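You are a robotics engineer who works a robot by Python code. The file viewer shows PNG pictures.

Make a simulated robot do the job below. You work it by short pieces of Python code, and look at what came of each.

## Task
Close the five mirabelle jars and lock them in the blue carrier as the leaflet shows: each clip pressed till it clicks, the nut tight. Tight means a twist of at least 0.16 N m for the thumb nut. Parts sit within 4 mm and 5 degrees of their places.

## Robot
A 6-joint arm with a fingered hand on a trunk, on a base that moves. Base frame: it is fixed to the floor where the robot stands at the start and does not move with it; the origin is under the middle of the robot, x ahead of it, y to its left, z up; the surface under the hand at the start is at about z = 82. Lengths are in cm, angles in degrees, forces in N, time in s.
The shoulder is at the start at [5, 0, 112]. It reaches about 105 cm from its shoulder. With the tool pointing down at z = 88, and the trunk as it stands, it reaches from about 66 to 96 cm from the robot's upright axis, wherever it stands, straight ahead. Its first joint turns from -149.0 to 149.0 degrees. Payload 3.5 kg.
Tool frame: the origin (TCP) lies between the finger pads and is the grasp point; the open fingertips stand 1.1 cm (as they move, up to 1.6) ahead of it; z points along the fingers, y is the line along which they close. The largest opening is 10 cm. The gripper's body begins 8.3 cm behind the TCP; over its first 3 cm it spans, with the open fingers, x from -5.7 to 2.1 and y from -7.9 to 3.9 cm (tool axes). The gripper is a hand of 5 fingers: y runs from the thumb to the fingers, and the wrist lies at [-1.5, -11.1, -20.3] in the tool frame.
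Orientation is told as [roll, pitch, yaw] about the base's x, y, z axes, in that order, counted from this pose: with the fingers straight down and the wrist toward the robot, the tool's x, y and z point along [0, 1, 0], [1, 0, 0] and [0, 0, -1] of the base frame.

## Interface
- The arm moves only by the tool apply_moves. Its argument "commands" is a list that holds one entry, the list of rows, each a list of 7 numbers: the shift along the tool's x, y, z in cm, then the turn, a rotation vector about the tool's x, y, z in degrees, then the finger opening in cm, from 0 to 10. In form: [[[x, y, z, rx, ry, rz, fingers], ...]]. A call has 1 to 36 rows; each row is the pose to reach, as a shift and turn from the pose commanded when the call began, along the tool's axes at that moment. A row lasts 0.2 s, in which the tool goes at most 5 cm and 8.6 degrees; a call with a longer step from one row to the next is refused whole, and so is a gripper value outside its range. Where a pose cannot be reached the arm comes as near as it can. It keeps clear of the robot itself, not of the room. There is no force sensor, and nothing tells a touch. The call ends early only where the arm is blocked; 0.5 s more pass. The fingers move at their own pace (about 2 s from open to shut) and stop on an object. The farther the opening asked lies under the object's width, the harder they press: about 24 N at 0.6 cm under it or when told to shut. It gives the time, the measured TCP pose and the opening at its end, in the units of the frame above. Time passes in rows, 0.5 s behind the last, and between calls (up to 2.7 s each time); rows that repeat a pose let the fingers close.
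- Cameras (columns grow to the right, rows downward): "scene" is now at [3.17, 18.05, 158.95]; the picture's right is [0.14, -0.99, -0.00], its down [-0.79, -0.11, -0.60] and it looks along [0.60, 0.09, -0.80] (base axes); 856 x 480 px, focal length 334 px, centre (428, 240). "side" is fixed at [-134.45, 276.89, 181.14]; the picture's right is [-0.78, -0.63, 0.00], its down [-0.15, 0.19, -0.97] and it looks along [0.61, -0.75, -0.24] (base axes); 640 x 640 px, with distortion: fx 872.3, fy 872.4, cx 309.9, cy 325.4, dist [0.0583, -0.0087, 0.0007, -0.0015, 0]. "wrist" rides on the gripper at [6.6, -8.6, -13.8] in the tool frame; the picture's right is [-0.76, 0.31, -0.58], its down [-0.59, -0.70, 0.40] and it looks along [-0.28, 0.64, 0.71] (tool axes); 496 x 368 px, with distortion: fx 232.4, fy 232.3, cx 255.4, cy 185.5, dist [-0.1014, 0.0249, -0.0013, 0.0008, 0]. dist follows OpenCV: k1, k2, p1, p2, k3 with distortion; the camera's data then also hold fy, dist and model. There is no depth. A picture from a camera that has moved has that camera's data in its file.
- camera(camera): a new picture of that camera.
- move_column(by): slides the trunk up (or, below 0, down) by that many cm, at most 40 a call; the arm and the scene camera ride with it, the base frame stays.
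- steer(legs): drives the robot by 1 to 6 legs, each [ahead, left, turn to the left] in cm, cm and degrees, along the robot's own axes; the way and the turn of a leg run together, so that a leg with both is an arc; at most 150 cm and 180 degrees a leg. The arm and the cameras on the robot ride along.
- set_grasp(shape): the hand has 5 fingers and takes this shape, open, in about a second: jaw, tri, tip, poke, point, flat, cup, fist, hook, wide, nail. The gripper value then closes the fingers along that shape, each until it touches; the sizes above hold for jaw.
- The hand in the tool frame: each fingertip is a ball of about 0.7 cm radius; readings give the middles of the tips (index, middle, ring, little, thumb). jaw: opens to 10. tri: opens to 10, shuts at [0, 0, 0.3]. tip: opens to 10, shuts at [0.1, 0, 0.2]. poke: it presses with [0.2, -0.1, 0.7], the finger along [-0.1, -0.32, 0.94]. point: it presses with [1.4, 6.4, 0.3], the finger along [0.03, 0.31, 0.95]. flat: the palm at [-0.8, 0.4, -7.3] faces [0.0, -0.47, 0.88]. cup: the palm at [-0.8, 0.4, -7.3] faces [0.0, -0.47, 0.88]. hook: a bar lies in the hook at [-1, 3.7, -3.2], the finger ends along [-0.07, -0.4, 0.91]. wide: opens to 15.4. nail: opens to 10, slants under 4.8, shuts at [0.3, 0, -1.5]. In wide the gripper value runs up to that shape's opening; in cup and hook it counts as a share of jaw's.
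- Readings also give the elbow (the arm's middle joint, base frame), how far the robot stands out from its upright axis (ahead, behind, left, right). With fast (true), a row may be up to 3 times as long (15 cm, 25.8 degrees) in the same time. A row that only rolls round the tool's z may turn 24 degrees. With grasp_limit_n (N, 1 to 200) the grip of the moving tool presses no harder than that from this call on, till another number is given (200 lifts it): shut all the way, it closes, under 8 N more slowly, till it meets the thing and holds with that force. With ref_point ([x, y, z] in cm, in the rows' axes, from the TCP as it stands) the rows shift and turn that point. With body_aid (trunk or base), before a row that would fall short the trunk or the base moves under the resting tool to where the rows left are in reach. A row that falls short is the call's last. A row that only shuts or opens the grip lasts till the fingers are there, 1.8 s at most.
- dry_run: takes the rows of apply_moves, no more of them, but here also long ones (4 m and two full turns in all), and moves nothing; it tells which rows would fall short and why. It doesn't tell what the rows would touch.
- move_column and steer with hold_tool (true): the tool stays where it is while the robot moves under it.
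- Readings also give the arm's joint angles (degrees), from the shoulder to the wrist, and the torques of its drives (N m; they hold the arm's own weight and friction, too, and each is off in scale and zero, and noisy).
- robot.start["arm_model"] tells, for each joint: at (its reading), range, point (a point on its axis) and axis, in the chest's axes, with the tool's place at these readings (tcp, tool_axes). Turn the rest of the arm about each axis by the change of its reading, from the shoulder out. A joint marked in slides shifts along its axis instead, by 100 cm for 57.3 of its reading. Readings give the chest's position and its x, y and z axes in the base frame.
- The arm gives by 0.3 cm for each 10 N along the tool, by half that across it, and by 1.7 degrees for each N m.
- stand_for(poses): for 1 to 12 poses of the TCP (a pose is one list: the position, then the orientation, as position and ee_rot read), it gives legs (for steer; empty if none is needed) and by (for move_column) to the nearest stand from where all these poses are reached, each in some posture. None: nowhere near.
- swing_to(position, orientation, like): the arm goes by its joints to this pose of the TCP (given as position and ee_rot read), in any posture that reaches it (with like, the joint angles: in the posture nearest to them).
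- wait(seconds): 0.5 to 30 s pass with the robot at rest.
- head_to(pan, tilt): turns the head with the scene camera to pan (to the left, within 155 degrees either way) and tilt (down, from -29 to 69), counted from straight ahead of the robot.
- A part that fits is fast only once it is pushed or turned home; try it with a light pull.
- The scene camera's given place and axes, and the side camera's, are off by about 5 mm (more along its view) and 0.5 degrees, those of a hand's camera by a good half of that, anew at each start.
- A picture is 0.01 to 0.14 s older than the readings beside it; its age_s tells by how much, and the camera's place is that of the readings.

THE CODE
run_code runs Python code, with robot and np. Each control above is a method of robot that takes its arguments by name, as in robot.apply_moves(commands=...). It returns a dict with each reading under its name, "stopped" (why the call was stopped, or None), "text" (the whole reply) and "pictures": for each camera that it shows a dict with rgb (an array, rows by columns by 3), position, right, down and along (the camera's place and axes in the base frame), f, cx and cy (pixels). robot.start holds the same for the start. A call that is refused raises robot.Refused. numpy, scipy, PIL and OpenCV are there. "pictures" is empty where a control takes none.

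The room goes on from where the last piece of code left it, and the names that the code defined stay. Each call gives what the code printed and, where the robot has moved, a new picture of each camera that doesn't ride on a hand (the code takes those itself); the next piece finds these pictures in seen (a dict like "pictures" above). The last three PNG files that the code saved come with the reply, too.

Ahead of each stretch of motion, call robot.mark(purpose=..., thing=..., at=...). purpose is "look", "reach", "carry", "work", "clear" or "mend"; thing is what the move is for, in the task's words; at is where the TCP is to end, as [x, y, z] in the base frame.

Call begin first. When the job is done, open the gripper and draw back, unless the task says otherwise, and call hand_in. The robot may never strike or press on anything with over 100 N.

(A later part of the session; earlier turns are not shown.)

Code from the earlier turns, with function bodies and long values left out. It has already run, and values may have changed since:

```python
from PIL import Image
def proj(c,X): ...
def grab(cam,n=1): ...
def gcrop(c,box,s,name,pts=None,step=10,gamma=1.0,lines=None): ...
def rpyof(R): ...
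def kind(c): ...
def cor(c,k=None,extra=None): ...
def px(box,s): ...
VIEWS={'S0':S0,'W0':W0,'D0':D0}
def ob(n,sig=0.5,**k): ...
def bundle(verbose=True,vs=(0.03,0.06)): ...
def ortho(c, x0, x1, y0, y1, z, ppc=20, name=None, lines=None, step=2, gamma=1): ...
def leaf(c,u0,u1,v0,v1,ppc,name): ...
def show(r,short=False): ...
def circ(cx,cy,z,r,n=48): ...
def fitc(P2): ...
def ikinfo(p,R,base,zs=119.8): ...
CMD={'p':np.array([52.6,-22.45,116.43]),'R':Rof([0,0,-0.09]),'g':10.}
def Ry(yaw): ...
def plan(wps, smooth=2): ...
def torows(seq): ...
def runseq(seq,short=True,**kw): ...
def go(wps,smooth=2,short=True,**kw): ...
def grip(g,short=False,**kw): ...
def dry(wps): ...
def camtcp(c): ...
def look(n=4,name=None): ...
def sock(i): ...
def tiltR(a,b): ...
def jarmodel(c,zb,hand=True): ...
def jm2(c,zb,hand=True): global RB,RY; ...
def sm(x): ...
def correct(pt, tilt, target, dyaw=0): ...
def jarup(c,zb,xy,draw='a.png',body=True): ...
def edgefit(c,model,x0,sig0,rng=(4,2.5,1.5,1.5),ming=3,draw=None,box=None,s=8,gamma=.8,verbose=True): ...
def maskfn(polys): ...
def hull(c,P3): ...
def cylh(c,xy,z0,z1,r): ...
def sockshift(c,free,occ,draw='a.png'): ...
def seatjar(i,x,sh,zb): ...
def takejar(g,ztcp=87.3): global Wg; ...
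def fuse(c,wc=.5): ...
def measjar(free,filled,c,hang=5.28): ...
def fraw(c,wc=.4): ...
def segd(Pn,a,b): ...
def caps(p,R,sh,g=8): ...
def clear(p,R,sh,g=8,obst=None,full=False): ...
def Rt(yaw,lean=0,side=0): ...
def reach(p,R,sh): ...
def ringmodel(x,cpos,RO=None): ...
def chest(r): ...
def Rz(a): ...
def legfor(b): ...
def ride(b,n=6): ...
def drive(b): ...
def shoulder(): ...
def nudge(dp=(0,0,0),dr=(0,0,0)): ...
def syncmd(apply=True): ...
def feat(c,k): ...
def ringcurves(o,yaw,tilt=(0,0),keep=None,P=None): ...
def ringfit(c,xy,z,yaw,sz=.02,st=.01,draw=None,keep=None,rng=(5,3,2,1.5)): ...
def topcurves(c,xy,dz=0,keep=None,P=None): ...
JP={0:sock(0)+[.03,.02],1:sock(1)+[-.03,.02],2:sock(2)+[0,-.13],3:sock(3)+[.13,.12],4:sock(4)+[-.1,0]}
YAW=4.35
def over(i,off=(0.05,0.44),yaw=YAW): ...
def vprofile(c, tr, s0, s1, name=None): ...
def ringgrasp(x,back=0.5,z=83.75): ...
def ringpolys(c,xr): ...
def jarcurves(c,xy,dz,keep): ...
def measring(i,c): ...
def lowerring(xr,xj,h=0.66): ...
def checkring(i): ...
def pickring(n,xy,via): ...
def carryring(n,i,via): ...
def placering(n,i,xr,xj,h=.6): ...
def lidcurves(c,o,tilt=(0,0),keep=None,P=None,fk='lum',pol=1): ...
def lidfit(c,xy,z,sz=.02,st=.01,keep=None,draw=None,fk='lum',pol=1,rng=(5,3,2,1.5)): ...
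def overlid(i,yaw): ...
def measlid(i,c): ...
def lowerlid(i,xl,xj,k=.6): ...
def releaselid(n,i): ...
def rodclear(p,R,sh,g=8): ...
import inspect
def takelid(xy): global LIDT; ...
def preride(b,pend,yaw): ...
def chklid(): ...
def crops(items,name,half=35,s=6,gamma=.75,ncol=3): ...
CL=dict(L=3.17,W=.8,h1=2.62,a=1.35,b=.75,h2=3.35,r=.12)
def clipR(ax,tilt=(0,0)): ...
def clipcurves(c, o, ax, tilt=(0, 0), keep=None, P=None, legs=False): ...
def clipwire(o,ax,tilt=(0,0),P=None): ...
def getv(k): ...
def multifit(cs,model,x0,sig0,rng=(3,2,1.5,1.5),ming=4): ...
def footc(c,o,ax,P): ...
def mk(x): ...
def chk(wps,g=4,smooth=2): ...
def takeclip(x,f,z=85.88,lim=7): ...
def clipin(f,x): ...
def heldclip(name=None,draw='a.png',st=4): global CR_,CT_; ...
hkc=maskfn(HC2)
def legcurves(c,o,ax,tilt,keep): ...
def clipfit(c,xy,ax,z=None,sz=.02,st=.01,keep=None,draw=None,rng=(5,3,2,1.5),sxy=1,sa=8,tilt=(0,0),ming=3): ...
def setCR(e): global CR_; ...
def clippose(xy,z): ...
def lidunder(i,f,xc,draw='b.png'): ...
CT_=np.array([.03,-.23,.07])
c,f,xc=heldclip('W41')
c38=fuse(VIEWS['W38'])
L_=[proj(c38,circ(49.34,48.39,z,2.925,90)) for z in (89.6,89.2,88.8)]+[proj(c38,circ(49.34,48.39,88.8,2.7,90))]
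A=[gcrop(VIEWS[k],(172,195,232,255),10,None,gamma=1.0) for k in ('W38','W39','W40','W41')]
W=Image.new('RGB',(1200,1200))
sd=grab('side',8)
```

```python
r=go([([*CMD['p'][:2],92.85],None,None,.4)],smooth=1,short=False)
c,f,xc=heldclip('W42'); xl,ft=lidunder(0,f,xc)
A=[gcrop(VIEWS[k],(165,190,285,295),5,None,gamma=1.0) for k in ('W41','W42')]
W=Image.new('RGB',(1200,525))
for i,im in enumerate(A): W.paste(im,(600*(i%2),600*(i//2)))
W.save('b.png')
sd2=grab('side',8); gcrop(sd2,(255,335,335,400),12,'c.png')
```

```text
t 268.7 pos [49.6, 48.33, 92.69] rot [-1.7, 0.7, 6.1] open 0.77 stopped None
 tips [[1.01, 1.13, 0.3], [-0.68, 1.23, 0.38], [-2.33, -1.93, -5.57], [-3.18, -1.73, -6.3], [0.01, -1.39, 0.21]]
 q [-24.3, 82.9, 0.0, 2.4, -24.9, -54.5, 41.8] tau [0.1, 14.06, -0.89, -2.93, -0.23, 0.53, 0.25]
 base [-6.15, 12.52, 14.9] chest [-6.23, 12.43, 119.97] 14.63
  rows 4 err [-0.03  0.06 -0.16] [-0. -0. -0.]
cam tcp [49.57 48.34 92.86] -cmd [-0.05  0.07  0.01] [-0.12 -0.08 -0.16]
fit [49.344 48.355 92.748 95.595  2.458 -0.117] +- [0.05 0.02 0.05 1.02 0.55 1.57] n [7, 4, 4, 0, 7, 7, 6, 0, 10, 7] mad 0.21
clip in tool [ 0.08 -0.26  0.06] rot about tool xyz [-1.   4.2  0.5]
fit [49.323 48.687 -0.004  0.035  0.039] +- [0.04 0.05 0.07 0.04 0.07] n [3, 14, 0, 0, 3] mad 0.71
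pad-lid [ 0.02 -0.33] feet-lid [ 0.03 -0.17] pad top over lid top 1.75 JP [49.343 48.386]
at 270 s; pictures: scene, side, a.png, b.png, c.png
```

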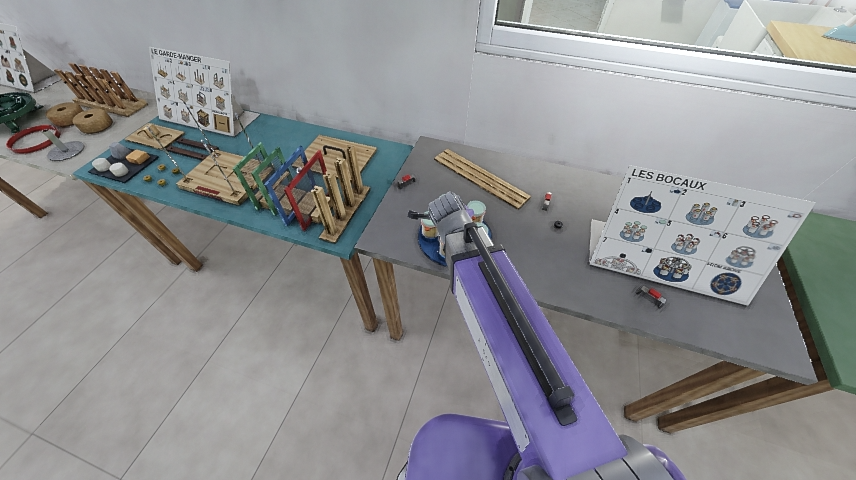

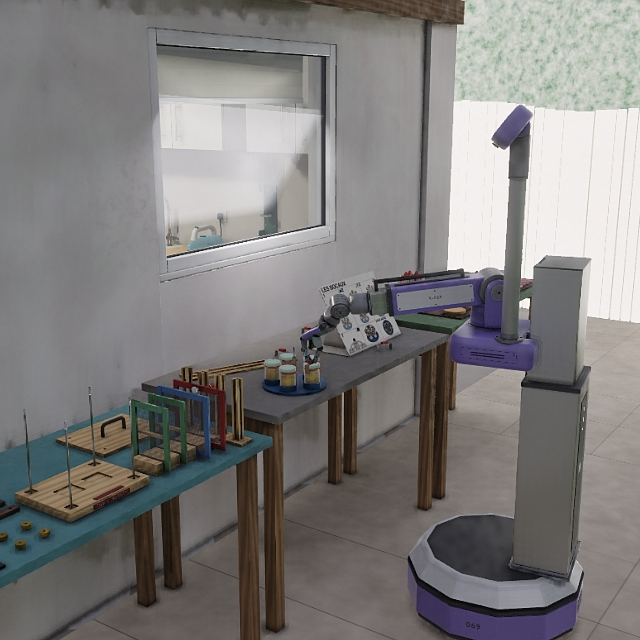

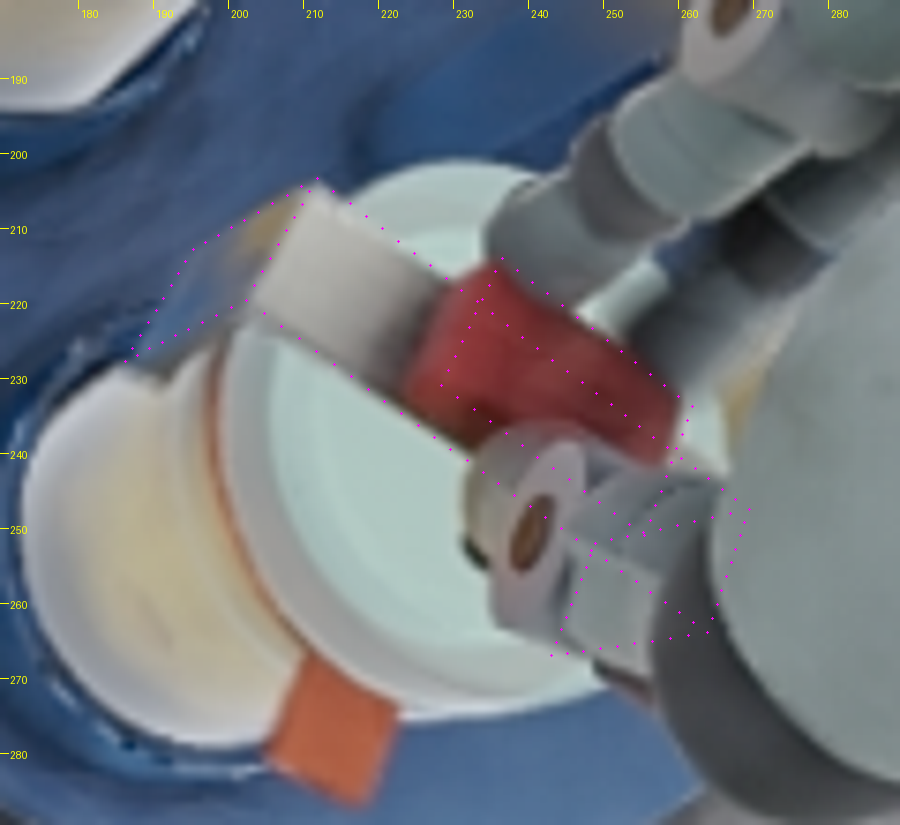

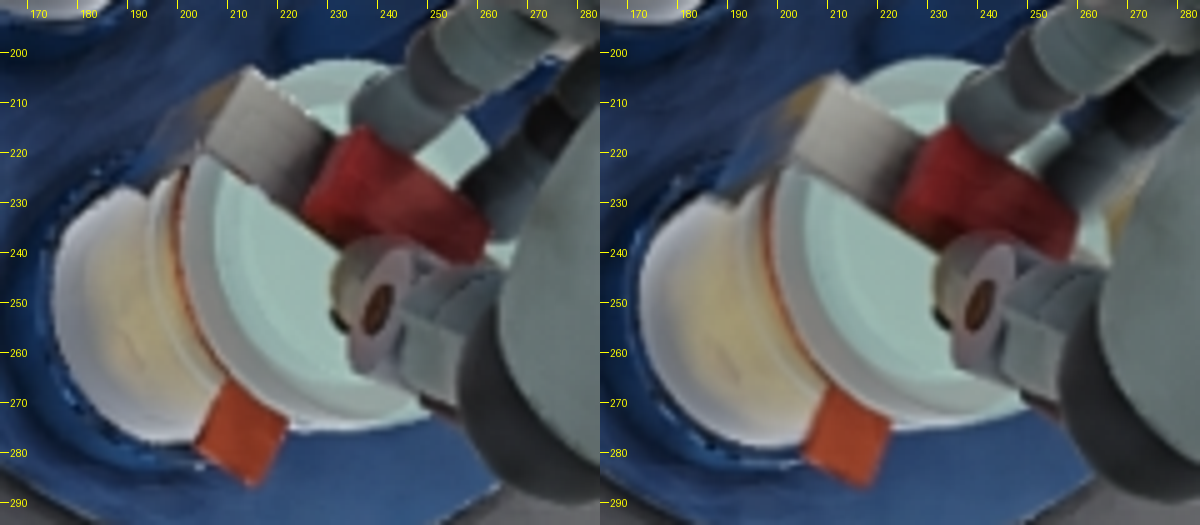

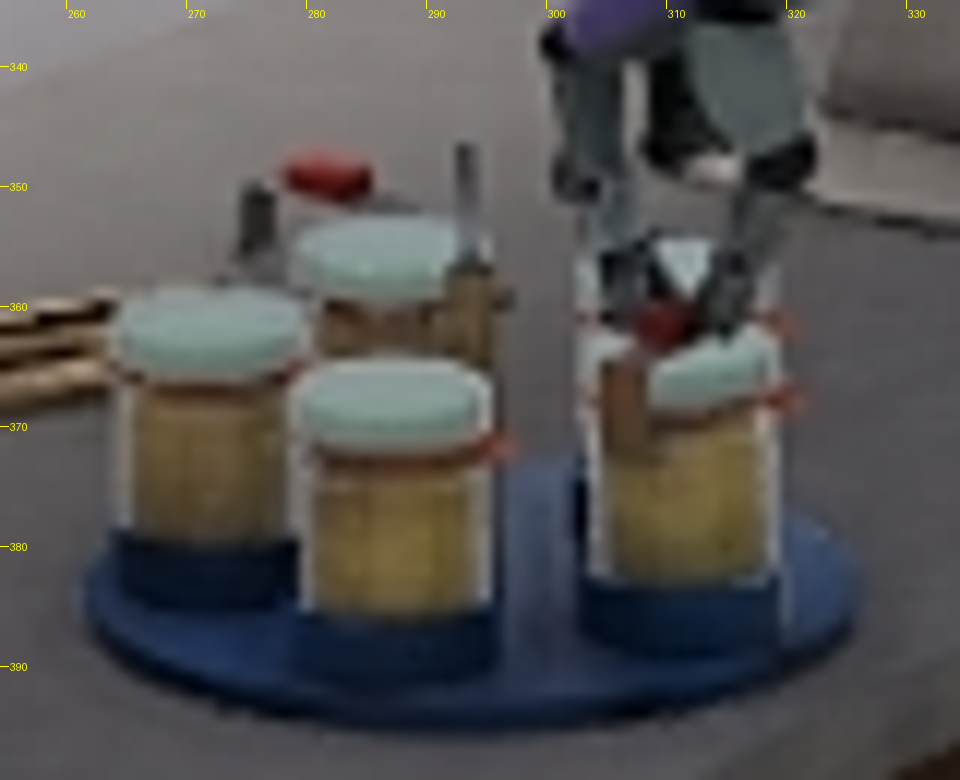

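```python
def clipmask(f,xc):
    R=clipR(xc[3],xc[4:]); dh=CL['h2']-CL['h1']; T=lambda X:xc[:3]+np.array(X,float)@R.T
    polys=[hull(f,T([[sx*3.3,sy*.95,z] for sx in(1,-1) for sy in(1,-1) for z in(.1,-dh-.3)]))]
    for s_ in(1,-1): polys.append(hull(f,T([[s_*u,sy*.95,z] for u in(2.6,3.3) for sy in(1,-1) for z in(-dh,-CL['h2']-.1)])))
    return polys
HCB=[[(228,238),(245,232),(262,205),(235,215),(233,208),(250,170),(330,150),(330,300),(255,278),(240,270),(231,267),(228,255)]]
def jarstate(f,xc,xy,dz=0,sz=.07,st=.01,hand=HCB,draw='b.png',yaw=5.2,rng=(4,3,2,1.5)):
    kp=maskfn(clipmask(f,xc)+hand)
    def m(x):
        o=np.r_[x[:2],89.9+x[2]]; rc=ringcurves(o+np.r_[x[3:5],0],x[5],x[6:8],kp)
        return lidcurves(f,o,x[6:8],kp,None,'grn',1)+rc[2:]
    return edgefit(f,m,[*xy,dz,0,.1,yaw,0,0],[.3,.3,sz,.06,.06,5,st,st],rng=rng,ming=1.5,draw=draw)
for k,dz,wc in (('W38',0,.5),('W40',0,0),('W41',0,0)):
    f_=fuse(VIEWS[k],wc); o=f_['p']+f_['R']@CT_; x_=clipfit(f_,o[:2],93.5,z=o[2],sz=.06,st=4,keep=hkc,rng=(4,3,2,1.5),sxy=.3); jarstate(f_,x_,JP[0],draw=None)
c,f,xc=heldclip('W43'); xj=jarstate(f,xc,JP[0],dz=.38,st=2)
```

```text
fit [49.298 48.426 95.378 93.828  0.929 -0.658] +- [0.05 0.02 0.05 0.75 0.55 1.51] n [7, 2, 4, 0, 8, 7, 8, 0, 9, 6] mad 0.16
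fit [49.382 48.334 -0.014  0.007  0.104  4.174  0.    -0.   ] +- [0.03 0.03 0.07 0.03 0.06 1.03 0.01 0.01] n [3, 21, 7, 7, 7] mad 0.1
fit [49.237 48.266 92.413 92.355  2.74  -0.811] +- [0.05 0.02 0.06 1.16 0.57 1.59] n [7, 3, 4, 0, 8, 7, 6, 0, 10, 6] mad 0.18
fit [49.445 48.046  0.005  0.019  0.117  3.733  0.     0.   ] +- [0.03 0.03 0.06 0.03 0.06 1.   0.01 0.01] n [4, 21, 7, 7, 7] mad 0.11
fit [49.289 48.202 92.399 93.153  2.727 -2.076] +- [0.05 0.02 0.06 1.08 0.54 1.57] n [7, 3, 4, 0, 8, 7, 6, 0, 9, 7] mad 0.14
fit [49.466 47.996  0.016  0.001  0.107  3.586  0.     0.   ] +- [0.03 0.03 0.06 0.03 0.06 1.   0.01 0.01] n [5, 21, 7, 7, 7] mad 0.17
cam tcp [49.57 48.33 92.85] -cmd [-0.05  0.06  0.  ] [-0.14 -0.09 -0.16]
fit [49.316 48.368 92.743 97.073  2.352 -0.206] +- [0.05 0.02 0.05 1.24 0.57 1.62] n [7, 4, 3, 0, 7, 7, 7, 0, 10, 7] mad 0.26
clip in tool [ 0.1  -0.28  0.06] rot about tool xyz [-1.2  4.1 -1. ]
fit [49.434 48.18   0.366  0.018  0.101  7.041  0.027  2.376] +- [0.04 0.04 0.06 0.03 0.06 1.13 1.42 1.33] n [7, 20, 7, 7, 7] mad 0.1
at 270 s; pictures: a.png, b.png
```

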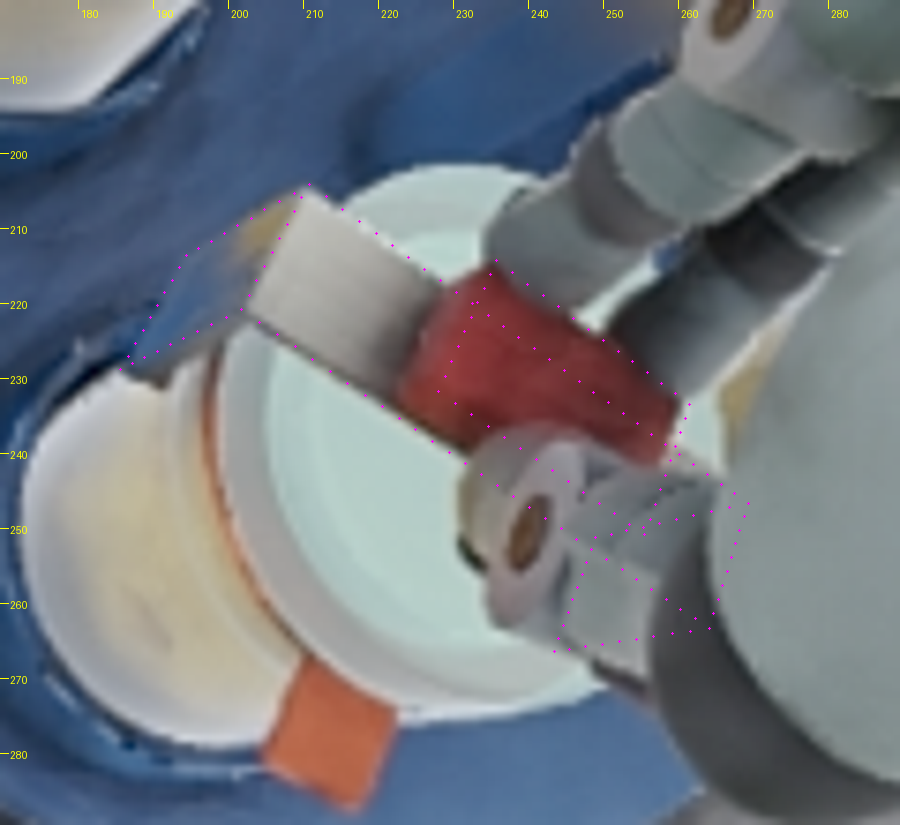

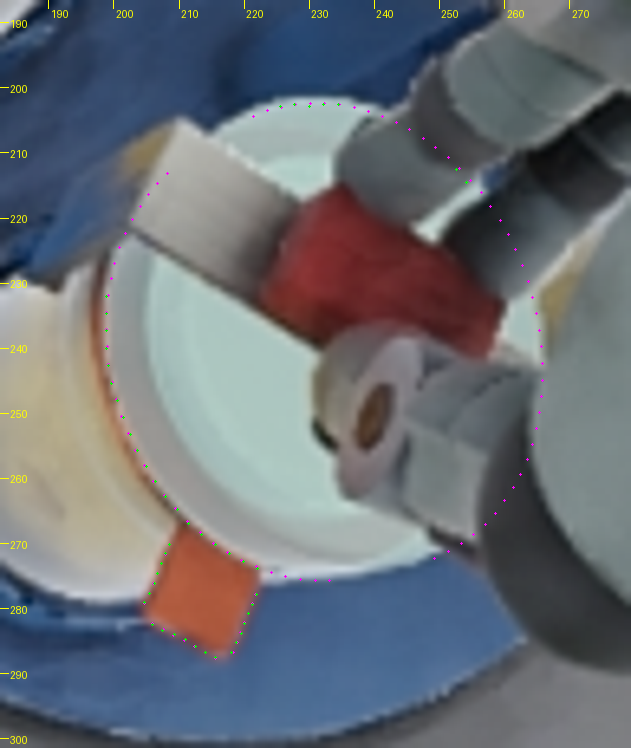

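```python
R=Rz(-2.8)@CMD['R']; ctr=np.r_[xc[:2],CMD['p'][2]]; p=ctr+Rz(-2.8)@(CMD['p']-ctr)
r=go([([*p[:2],92.7],R,None,.3,2),([*p[:2],92.25],None,None,.3)],smooth=1,short=False)
c,f,xc=heldclip('W44'); xj=jarstate(fuse(c,0),xc,JP[0])
```

```text
t 270.8 pos [49.61, 48.21, 92.39] rot [-1.8, 0.4, 3.2] open 0.69 stopped None
 tips [[0.85, 0.98, 0.34], [-0.95, 1.02, 0.48], [-2.33, -1.93, -5.57], [-3.18, -1.73, -6.3], [0.01, -1.39, 0.21]]
 q [-24.8, 82.5, 0.0, 2.6, -26.8, -55.6, 45.7] tau [1.85, 10.25, -0.4, -2.7, -0.08, -0.17, 0.21]
 base [-6.15, 12.52, 14.9] chest [-6.36, 12.53, 119.76] 14.64
  rows 4 err [-0.01 -0.05  0.14] [-0.1 -0.3 -0.1]
cam tcp [49.56 48.19 92.41] -cmd [-0.06 -0.06  0.16] [-0.21 -0.23 -0.24]
fit [49.378 48.273 92.264 94.006  2.695 -1.689] +- [0.05 0.02 0.05 0.87 0.55 1.54] n [7, 4, 3, 0, 7, 6, 7, 0, 10, 7] mad 0.15
clip in tool [ 0.06 -0.22  0.06] rot about tool xyz [-2.4  4.4 -0.8]
fit [49.47  48.058  0.014  0.014  0.102  2.749  0.     0.   ] +- [0.03 0.03 0.06 0.03 0.06 1.   0.01 0.01] n [5, 20, 7, 7, 7] mad 0.1
at 271 s; pictures: scene, side, a.png, b.png
```

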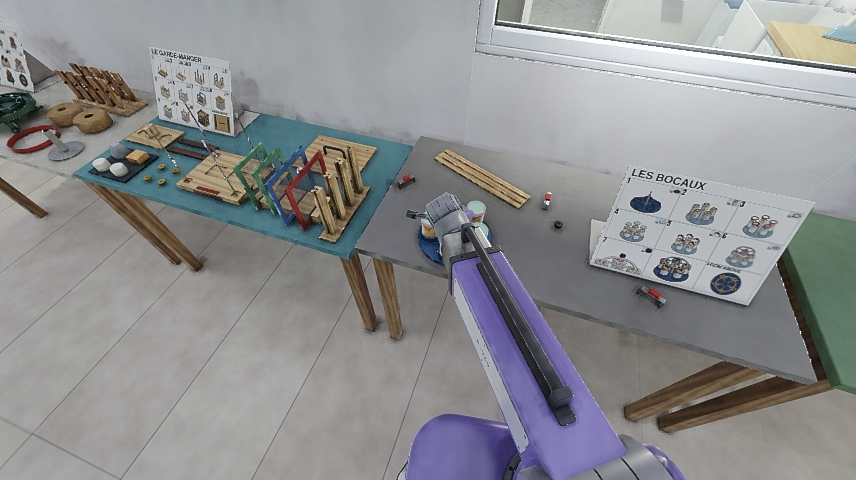

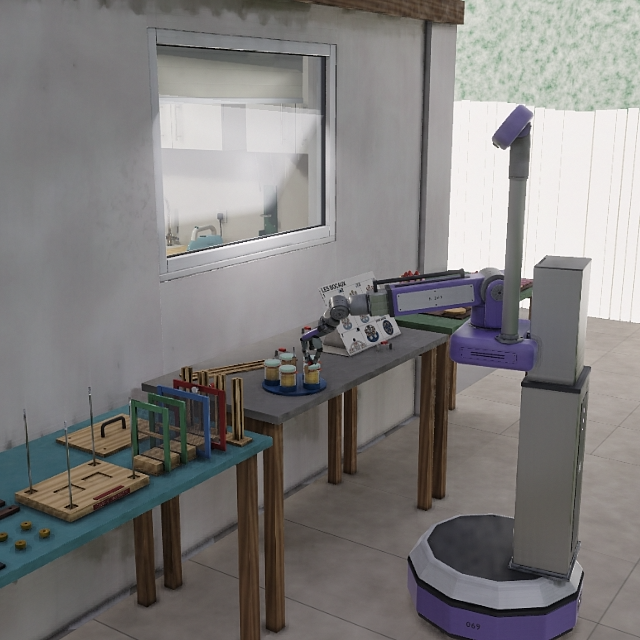

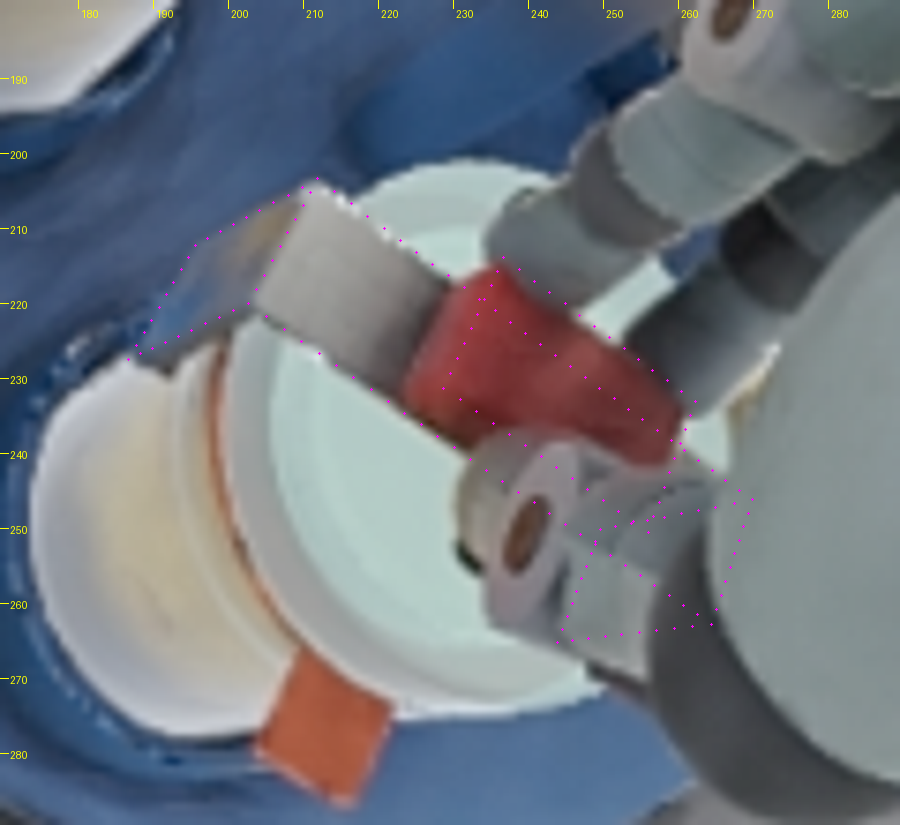

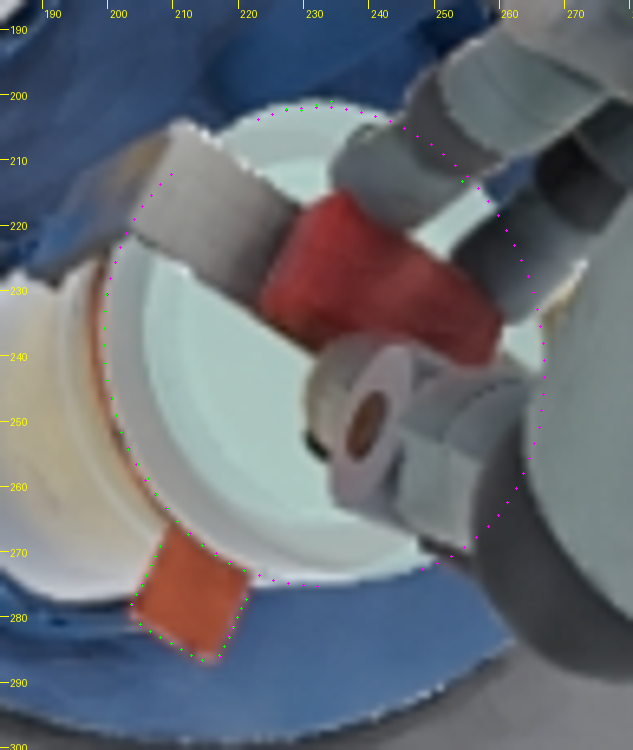

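```python
robot.mark(purpose='clear',thing='first clip',at=[*CMD['p'][:2],95.2])
grip(3.6,short=True); go([(CMD['p']+[0,0,2.9],YAW,None,1.5)],smooth=1)
c=look(4,'W45'); f=fuse(c)
HO=[[(221,262),(224,254),(232,251),(243,254),(252,257),(262,257),(266,230),(330,150),(330,310),(222,310)],[(240,190),(243,204),(252,208),(258,214),(265,221),(290,215),(300,150),(260,150)]]
hko=maskfn(HO)
xc=clipfit(f,JP[0],94.35,z=92.25,sz=.15,st=4,keep=hko,rng=(4,3,2,1.5),sxy=.3,draw='a.png'); xj=jarstate(f,xc,JP[0],hand=HO)
```

```text
t 272.5 pos [49.68, 48.3, 92.39] rot [-2.0, 0.9, 3.1] open 3.83 stopped None
  rows 1 err [0.06 0.04 0.14] [-0.3  0.2 -0.2]
t 273.6 pos [49.58, 48.32, 95.28] rot [-0.4, 0.0, 4.3] open 3.7 stopped None
  rows 3 err [-0.04  0.06  0.13] [-0.4 -0.  -0. ]
cam tcp [49.47 48.32 95.28] -cmd [-0.15  0.07  0.13] [-0.4   0.03 -0.07]
fit [49.41  48.22  92.537 91.275  3.081 -0.729] +- [0.05 0.03 0.09 0.62 0.71 1.71] n [7, 5, 9, 12, 7, 7, 12, 1, 5, 5] mad 0.26
fit [49.544 48.082  0.06  -0.008  0.112  0.399 -0.    -0.   ] +- [0.03 0.03 0.05 0.03 0.06 1.03 0.01 0.01] n [22, 20, 7, 7, 7] mad 0.14
at 274 s; pictures: scene, side, a.png, b.png
```

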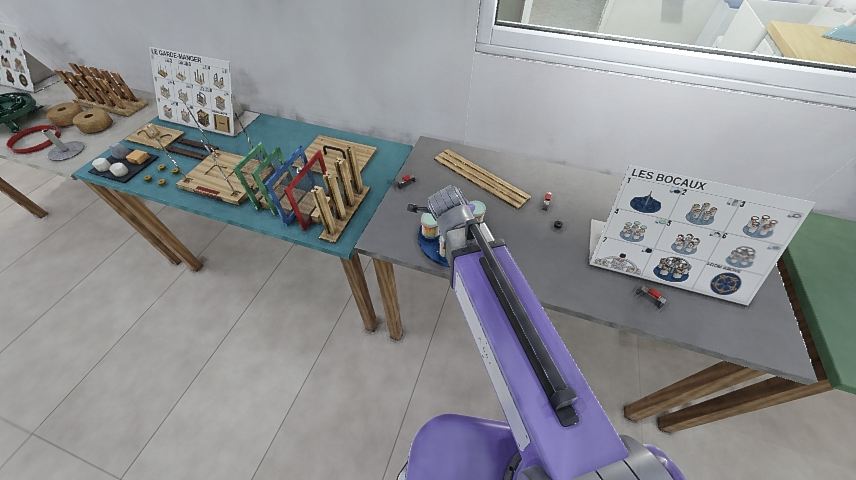

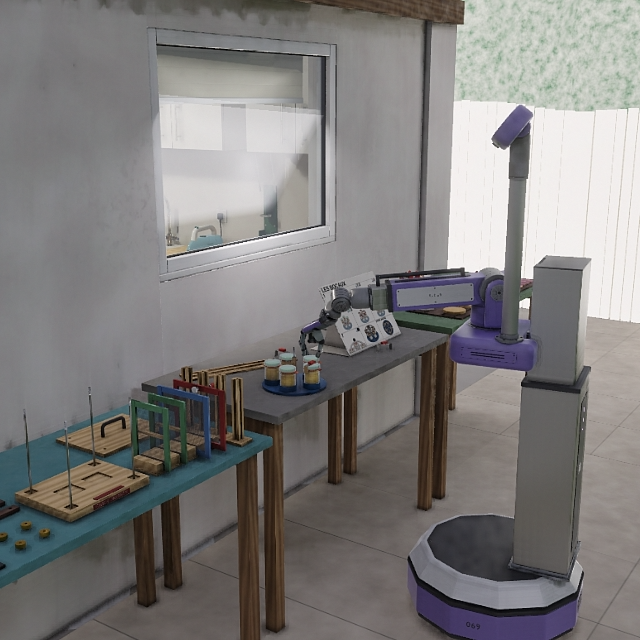

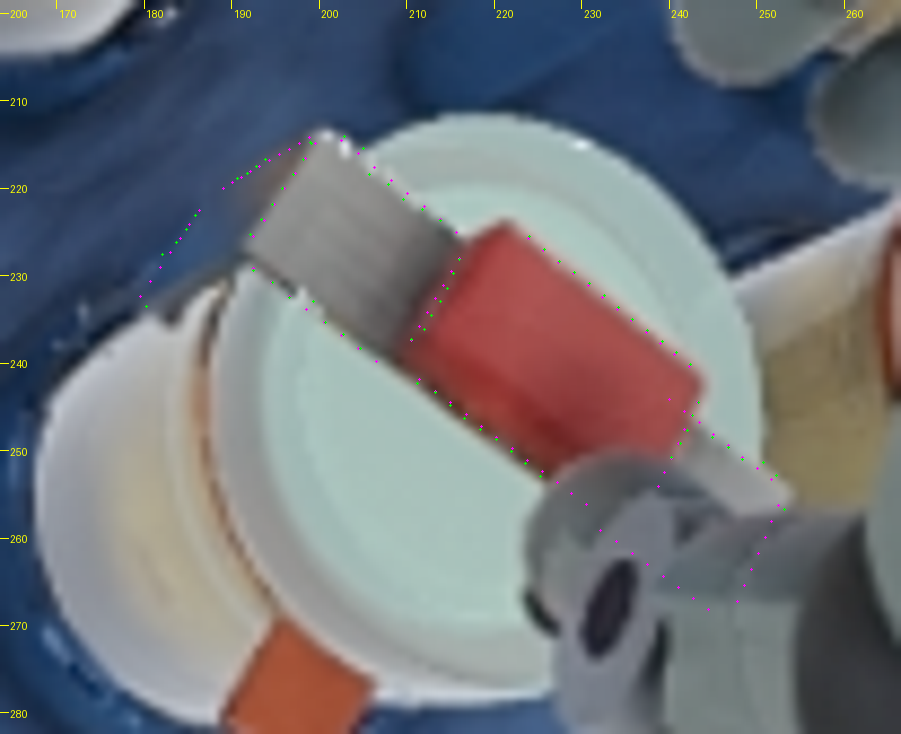

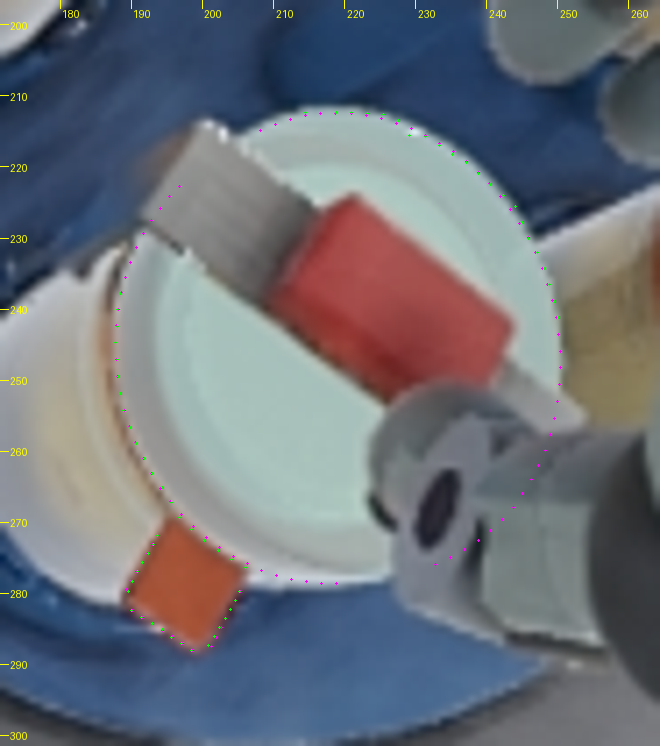

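```python
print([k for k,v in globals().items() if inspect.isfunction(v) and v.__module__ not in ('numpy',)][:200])
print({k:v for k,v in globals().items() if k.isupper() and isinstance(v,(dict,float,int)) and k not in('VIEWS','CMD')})
A=[gcrop(VIEWS[k],(110,100,290,310),3.4,None,gamma=.65) for k in ('W38','W45')]
W=Image.new('RGB',(1224,714))
for i,im in enumerate(A): W.paste(im,(612*i,0))
W.save('a.png')
sd3=grab('side',8); gcrop(sd3,(255,335,335,400),12,'c.png')
```

```text
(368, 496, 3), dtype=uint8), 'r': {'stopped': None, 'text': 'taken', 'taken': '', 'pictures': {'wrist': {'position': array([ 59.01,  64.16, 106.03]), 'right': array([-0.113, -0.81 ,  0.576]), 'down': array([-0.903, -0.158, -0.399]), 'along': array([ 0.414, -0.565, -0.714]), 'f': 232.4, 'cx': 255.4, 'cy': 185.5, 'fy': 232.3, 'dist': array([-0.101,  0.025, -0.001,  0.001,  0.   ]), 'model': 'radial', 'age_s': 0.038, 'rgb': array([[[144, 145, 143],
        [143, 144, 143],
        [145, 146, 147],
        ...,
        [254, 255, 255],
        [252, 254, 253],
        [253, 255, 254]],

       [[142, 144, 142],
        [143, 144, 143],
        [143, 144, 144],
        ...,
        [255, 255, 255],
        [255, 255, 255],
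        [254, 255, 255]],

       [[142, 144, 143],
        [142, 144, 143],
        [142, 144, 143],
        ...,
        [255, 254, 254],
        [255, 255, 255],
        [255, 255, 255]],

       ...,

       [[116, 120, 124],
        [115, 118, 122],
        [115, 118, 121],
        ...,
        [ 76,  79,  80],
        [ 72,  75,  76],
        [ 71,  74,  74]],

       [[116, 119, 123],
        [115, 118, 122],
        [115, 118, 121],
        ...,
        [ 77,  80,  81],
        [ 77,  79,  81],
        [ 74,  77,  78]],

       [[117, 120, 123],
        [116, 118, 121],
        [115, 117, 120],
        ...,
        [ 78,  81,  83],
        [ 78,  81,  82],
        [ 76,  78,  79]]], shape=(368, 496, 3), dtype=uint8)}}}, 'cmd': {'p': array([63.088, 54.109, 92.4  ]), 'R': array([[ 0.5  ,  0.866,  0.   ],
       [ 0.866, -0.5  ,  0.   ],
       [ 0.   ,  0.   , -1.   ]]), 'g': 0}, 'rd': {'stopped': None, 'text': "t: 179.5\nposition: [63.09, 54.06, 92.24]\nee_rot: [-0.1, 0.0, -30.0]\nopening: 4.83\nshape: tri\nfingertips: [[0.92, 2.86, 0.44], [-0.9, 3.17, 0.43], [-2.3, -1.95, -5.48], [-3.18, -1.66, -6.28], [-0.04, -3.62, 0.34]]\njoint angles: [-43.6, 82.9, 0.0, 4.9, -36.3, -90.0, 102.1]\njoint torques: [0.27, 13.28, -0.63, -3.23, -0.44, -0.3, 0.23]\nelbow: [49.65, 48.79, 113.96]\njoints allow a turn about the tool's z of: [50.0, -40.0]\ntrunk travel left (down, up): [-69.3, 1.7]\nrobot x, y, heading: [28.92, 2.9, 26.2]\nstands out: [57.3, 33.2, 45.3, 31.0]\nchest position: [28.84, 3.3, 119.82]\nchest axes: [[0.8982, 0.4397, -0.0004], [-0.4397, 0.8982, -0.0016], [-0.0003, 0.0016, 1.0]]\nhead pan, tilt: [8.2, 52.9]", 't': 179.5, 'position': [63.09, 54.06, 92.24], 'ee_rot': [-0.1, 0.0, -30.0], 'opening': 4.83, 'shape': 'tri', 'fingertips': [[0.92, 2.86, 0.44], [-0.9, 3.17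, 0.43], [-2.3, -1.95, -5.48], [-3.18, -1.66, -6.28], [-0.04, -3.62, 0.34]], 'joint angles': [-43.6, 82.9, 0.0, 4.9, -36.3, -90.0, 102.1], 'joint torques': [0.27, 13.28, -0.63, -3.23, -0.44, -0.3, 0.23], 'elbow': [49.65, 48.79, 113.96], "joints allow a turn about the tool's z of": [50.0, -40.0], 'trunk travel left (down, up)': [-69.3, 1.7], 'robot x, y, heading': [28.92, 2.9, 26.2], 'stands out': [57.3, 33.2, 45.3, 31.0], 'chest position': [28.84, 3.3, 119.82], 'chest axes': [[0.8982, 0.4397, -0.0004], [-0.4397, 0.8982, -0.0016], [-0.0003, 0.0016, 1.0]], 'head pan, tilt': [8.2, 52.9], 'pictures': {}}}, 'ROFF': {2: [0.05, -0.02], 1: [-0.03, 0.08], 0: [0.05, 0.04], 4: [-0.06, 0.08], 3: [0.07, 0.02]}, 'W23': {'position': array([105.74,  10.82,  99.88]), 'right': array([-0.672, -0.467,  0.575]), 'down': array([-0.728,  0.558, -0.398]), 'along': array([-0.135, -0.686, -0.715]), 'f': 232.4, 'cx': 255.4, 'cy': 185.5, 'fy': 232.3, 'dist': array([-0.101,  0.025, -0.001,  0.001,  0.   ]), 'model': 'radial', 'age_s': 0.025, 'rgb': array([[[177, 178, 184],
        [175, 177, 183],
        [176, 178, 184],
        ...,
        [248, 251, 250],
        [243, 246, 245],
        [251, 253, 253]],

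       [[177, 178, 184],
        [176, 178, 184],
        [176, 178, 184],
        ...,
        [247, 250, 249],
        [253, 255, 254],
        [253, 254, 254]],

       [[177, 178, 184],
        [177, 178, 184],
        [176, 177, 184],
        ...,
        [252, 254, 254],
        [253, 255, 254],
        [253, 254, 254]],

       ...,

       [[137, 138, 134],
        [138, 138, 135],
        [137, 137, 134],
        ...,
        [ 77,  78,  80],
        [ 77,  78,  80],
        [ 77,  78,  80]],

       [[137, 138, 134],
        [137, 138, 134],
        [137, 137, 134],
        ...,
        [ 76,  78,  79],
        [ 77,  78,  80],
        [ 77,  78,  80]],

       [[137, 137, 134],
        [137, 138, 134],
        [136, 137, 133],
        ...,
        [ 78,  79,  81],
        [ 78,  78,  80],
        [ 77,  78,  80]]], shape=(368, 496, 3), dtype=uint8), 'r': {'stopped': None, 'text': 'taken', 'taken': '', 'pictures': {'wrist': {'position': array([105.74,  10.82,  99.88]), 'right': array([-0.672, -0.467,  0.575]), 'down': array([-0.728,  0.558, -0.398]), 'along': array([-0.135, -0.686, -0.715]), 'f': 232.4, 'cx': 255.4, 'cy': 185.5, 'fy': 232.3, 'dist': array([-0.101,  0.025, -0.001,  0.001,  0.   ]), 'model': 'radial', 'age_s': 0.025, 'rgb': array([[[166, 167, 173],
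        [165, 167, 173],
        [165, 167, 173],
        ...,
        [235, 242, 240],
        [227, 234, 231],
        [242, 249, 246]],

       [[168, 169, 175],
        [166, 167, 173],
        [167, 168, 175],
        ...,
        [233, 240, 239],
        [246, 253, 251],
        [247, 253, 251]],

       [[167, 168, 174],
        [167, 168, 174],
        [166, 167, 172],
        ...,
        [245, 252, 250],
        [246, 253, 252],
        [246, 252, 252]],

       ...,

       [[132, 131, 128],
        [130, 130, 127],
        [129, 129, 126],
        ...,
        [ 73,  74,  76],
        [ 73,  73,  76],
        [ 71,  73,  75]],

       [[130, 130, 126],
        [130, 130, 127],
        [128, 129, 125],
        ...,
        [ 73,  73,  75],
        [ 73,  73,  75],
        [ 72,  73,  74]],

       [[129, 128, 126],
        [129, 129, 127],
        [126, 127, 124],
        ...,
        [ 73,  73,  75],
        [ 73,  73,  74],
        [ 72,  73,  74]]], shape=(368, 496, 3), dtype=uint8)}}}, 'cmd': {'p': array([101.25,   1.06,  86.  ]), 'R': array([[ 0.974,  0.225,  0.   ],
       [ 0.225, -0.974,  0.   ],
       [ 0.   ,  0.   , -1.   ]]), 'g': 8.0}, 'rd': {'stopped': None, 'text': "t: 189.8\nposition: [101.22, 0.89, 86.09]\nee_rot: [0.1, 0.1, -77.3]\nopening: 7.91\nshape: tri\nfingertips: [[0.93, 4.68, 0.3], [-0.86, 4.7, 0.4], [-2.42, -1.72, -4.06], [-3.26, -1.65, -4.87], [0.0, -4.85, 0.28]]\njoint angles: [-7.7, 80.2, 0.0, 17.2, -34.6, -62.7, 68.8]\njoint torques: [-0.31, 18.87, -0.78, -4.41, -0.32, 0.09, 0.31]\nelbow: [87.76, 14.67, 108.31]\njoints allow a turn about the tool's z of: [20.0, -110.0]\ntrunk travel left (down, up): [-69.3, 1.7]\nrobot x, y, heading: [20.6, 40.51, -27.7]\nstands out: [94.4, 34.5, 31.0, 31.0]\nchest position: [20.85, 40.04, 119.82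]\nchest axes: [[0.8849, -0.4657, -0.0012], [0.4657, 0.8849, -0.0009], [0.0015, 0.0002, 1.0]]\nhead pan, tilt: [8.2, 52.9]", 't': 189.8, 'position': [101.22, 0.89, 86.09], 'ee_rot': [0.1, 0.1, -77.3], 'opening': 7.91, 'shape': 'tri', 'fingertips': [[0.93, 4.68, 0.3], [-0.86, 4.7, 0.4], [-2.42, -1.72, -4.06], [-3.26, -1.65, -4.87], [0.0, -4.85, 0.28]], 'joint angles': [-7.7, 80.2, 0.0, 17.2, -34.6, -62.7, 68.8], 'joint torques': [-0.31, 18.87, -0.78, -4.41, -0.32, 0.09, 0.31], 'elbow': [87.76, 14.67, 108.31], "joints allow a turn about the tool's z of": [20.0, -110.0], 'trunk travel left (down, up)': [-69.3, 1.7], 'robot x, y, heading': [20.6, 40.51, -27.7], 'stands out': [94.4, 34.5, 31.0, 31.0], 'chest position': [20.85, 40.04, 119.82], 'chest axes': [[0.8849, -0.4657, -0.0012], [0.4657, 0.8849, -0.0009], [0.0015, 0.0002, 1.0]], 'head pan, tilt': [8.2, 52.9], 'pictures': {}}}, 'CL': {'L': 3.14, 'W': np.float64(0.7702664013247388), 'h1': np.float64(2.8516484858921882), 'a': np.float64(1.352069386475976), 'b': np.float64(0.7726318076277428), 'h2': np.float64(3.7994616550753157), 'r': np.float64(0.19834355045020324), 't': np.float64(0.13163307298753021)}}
at 274 s; pictures: a.png, c.png
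```

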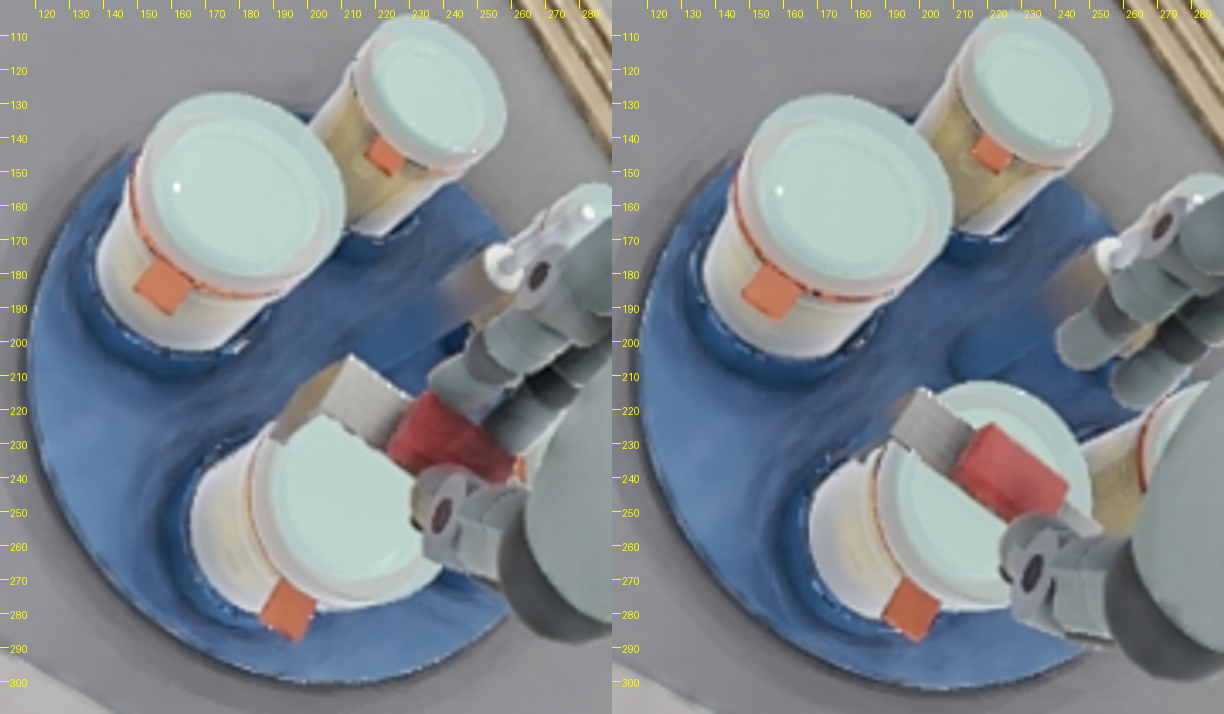

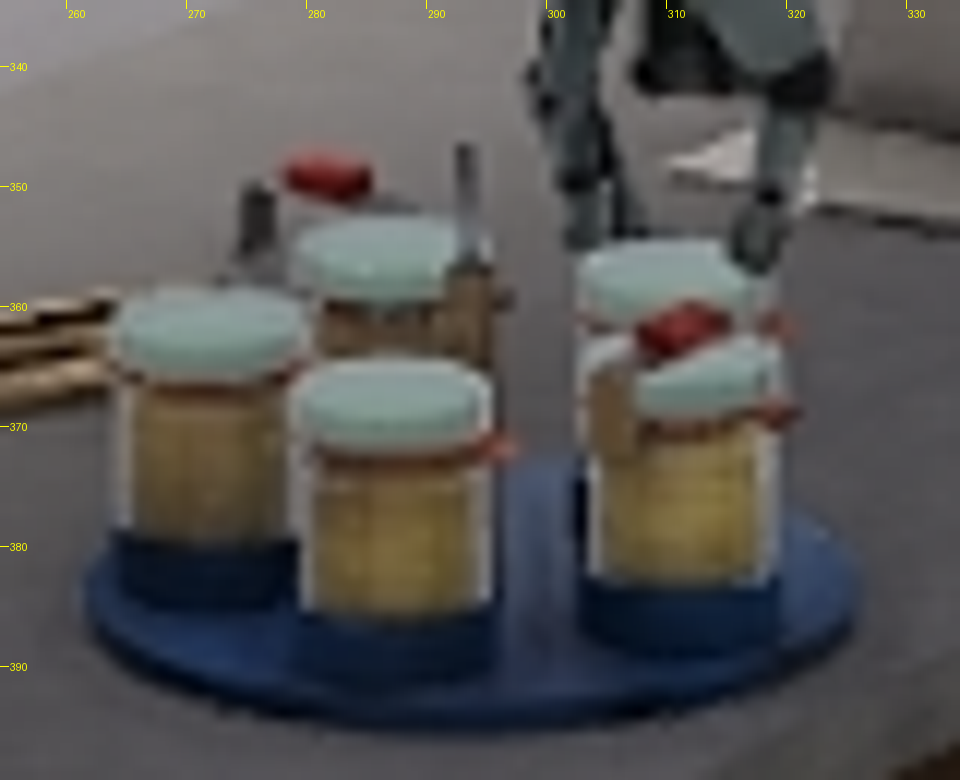

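```python
def bodyfit(f,xy,keep,draw=None):
    # jar body: silhouettes and the line where it enters the socket (z 84.5)
    def m(x):
        R=tiltR(*x[2:4]); o=np.r_[x[:2],84.5]; v=R.T@(np.array(f['position'])-o); a0=np.arctan2(v[1],v[0]); ha=np.arccos(2.7/np.hypot(v[0],v[1]))
        a=a0+np.linspace(-1.2,1.2,30); out=[(o+np.stack([2.7*np.cos(a),2.7*np.sin(a),0*a+x[4]],1)@R.T,'lum',1,o,keep)]
        for sg in(1,-1):
            z=np.linspace(.8,3.6,12); aa=a0+sg*ha; out.append((o+np.stack([0*z+2.7*np.cos(aa),0*z+2.7*np.sin(aa),z],1)@R.T,'lum',1,o+[0,0,2],keep))
        return out
    return edgefit(f,m,[*xy,0,0,0],[.3,.3,.01,.01,.01],rng=(4,3,2,1.5),draw=draw)
for k in ('W38','W45'):
    f_=fuse(VIEWS[k]); print(k)
    for i in (4,3):
        x_=edgefit(f_,lambda x:lidcurves(f_,x[:3],x[3:5],None,None,'grn',1),[*JP[i],89.9,0,0],[.4,.4,.01,.01,.01],rng=(3,2,1.5),ming=1.5,verbose=False); print(' lid',i,(x_[:2]-JP[i]).round(2))
    x_=bodyfit(f_,JP[4],None); print(' body4',(x_[:2]-JP[4]).round(2))
    x_=bodyfit(f_,JP[0],maskfn([[(186,235),(200,200),(300,200),(300,300),(186,300)]]),draw='a.png' if k=='W45' else 'b.png'); print(' body0',(x_[:2]-JP[0]).round(2))
```

```text
W38
 lid 4 [0.21 0.08]
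 lid 3 [0.19 0.15]
fit [54.037 56.058 -0.     0.     0.   ] +- [0.02 0.02 0.01 0.01 0.01] n [30, 10, 10] mad 0.25
 body4 [0.12 0.06]
fit [49.306 48.446 -0.     0.     0.   ] +- [0.02 0.02 0.01 0.01 0.01] n [27, 0, 10] mad 0.22
 body0 [-0.04  0.06]
W45
 lid 4 [0.32 0.03]
 lid 3 [0.37 0.05]
fit [54.109 55.987  0.     0.     0.001] +- [0.02 0.02 0.01 0.01 0.01] n [30, 11, 11] mad 0.35
 body4 [ 0.2  -0.01]
fit [49.352 48.361 -0.     0.     0.   ] +- [0.02 0.03 0.01 0.01 0.01] n [26, 0, 4] mad 0.24
 body0 [ 0.01 -0.03]
at 274 s; pictures: b.png, a.png
```

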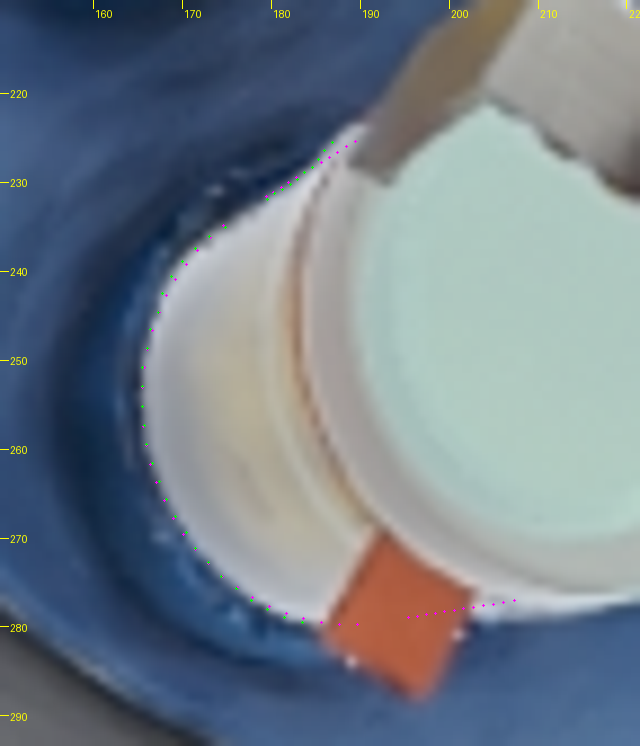

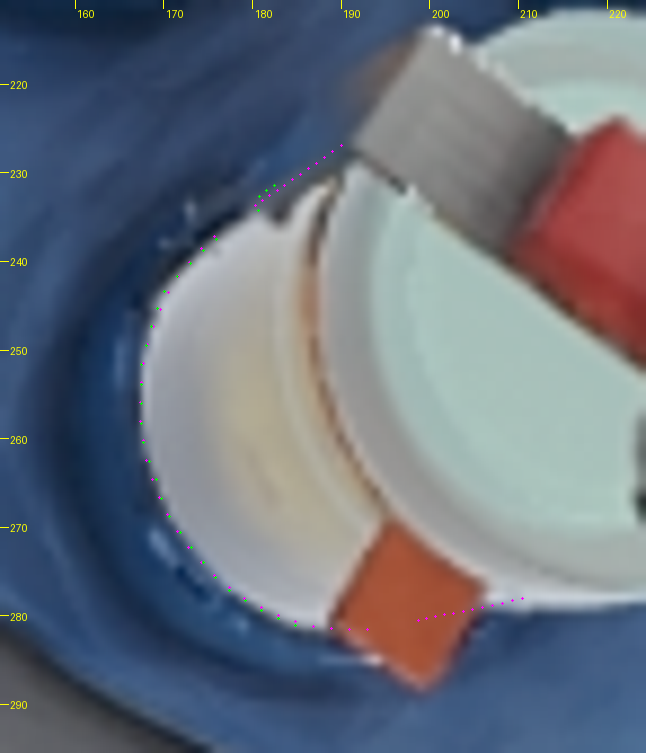

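```python
f45=fuse(VIEWS['W45']); f35=fuse(VIEWS['W35'])
def legc2(c,o,ax,tilt,keep,sp):
    P=CL; R=clipR(ax,tilt); o=np.array(o,float); cam=R.T@(np.array(c['position'])-o); T=lambda X:o+np.array(X,float)@R.T; dh=P['h2']-P['h1']
    sg=np.sign(cam[0]); sv=np.sign(cam[1]); L,W=P['L'],P['W']; ctr=T([sg*L,0,-2.3]); z=np.linspace(-dh-.35,-P['h2']+.4,10); v=np.linspace(-W+.2,W-.2,7)
    return [(T(np.stack([sg*(L+sp*(-z-dh)/P['h1']),0*z-sv*W,z],1)),'lum',0,ctr,keep),(T(np.stack([0*v+sg*(L+sp),v,0*v-P['h2']+.03],1)),'lum',0,ctr,keep)]
for f_,x0 in ((f45,[49.41,48.22,92.4,91.3,1.5,0,0]),(f35,[56.78,1.85,85.83,48.7,0,0,0])):
    edgefit(f_,lambda x:clipcurves(f_,x[:3],x[3],x[4:6],hko),x0[:6],[.3,.3,.3,5,5,5],rng=(3,2,1.5))
    edgefit(f_,lambda x:clipcurves(f_,x[:3],x[3],x[4:6],hko)+legc2(f_,x[:3],x[3],x[4:6],hko,x[6]),x0,[.3,.3,.3,5,5,5,.3],rng=(3,2,1.5))
kp=maskfn(clipmask(f45,xc)+HO)
edgefit(f45,lambda x:lidcurves(f45,x[:3],x[3:5],kp,None,'grn',1),[*JP[0],89.9,0,0],[.4,.4,.3,4,4],rng=(3,2,1.5),ming=1.5)
A=[]
for k,off in (('W38',[0,0]),('W45',[.08,-.07])):
    f_=fuse(VIEWS[k]); xy=np.array([49.33,48.42])+off; A.append(gcrop(f_,(172,222,212,282),14,None,gamma=1.4,lines=[proj(f_,circ(*xy,z,r_,70)) for z,r_ in((89.9,2.89),(88.85,2.925))]))
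W=Image.new('RGB',(1120,840))
for i,im in enumerate(A): W.paste(im,(560*i,0))
W.save('a.png')
```

```text
fit [49.387 48.25  92.613 90.635  1.672  0.515] +- [0.07 0.04 0.13 1.45 2.9  2.01] n [7, 5, 8, 12, 8, 7, 12, 0] mad 0.2
fit [49.372 48.251 92.621 90.786  1.916 -0.471  0.076] +- [0.06 0.03 0.12 1.22 2.42 1.77 0.13] n [7, 5, 8, 12, 7, 7, 11, 0, 6, 6] mad 0.2
fit [56.758  1.887 85.898 49.244  0.232 -1.523] +- [0.03 0.06 0.11 0.68 1.39 1.51] n [7, 7, 11, 12, 7, 7, 11, 3] mad 0.13
fit [56.761  1.88  85.883 49.146  0.069 -1.418 -0.107] +- [0.03 0.06 0.11 0.67 1.37 1.48 0.07] n [7, 7, 11, 12, 7, 7, 11, 3, 2, 5] mad 0.14
fit [49.44  48.121 90.158  0.339  0.952] +- [0.1  0.05 0.18 1.7  1.98] n [22, 20] mad 0.14
at 274 s; pictures: a.png
```

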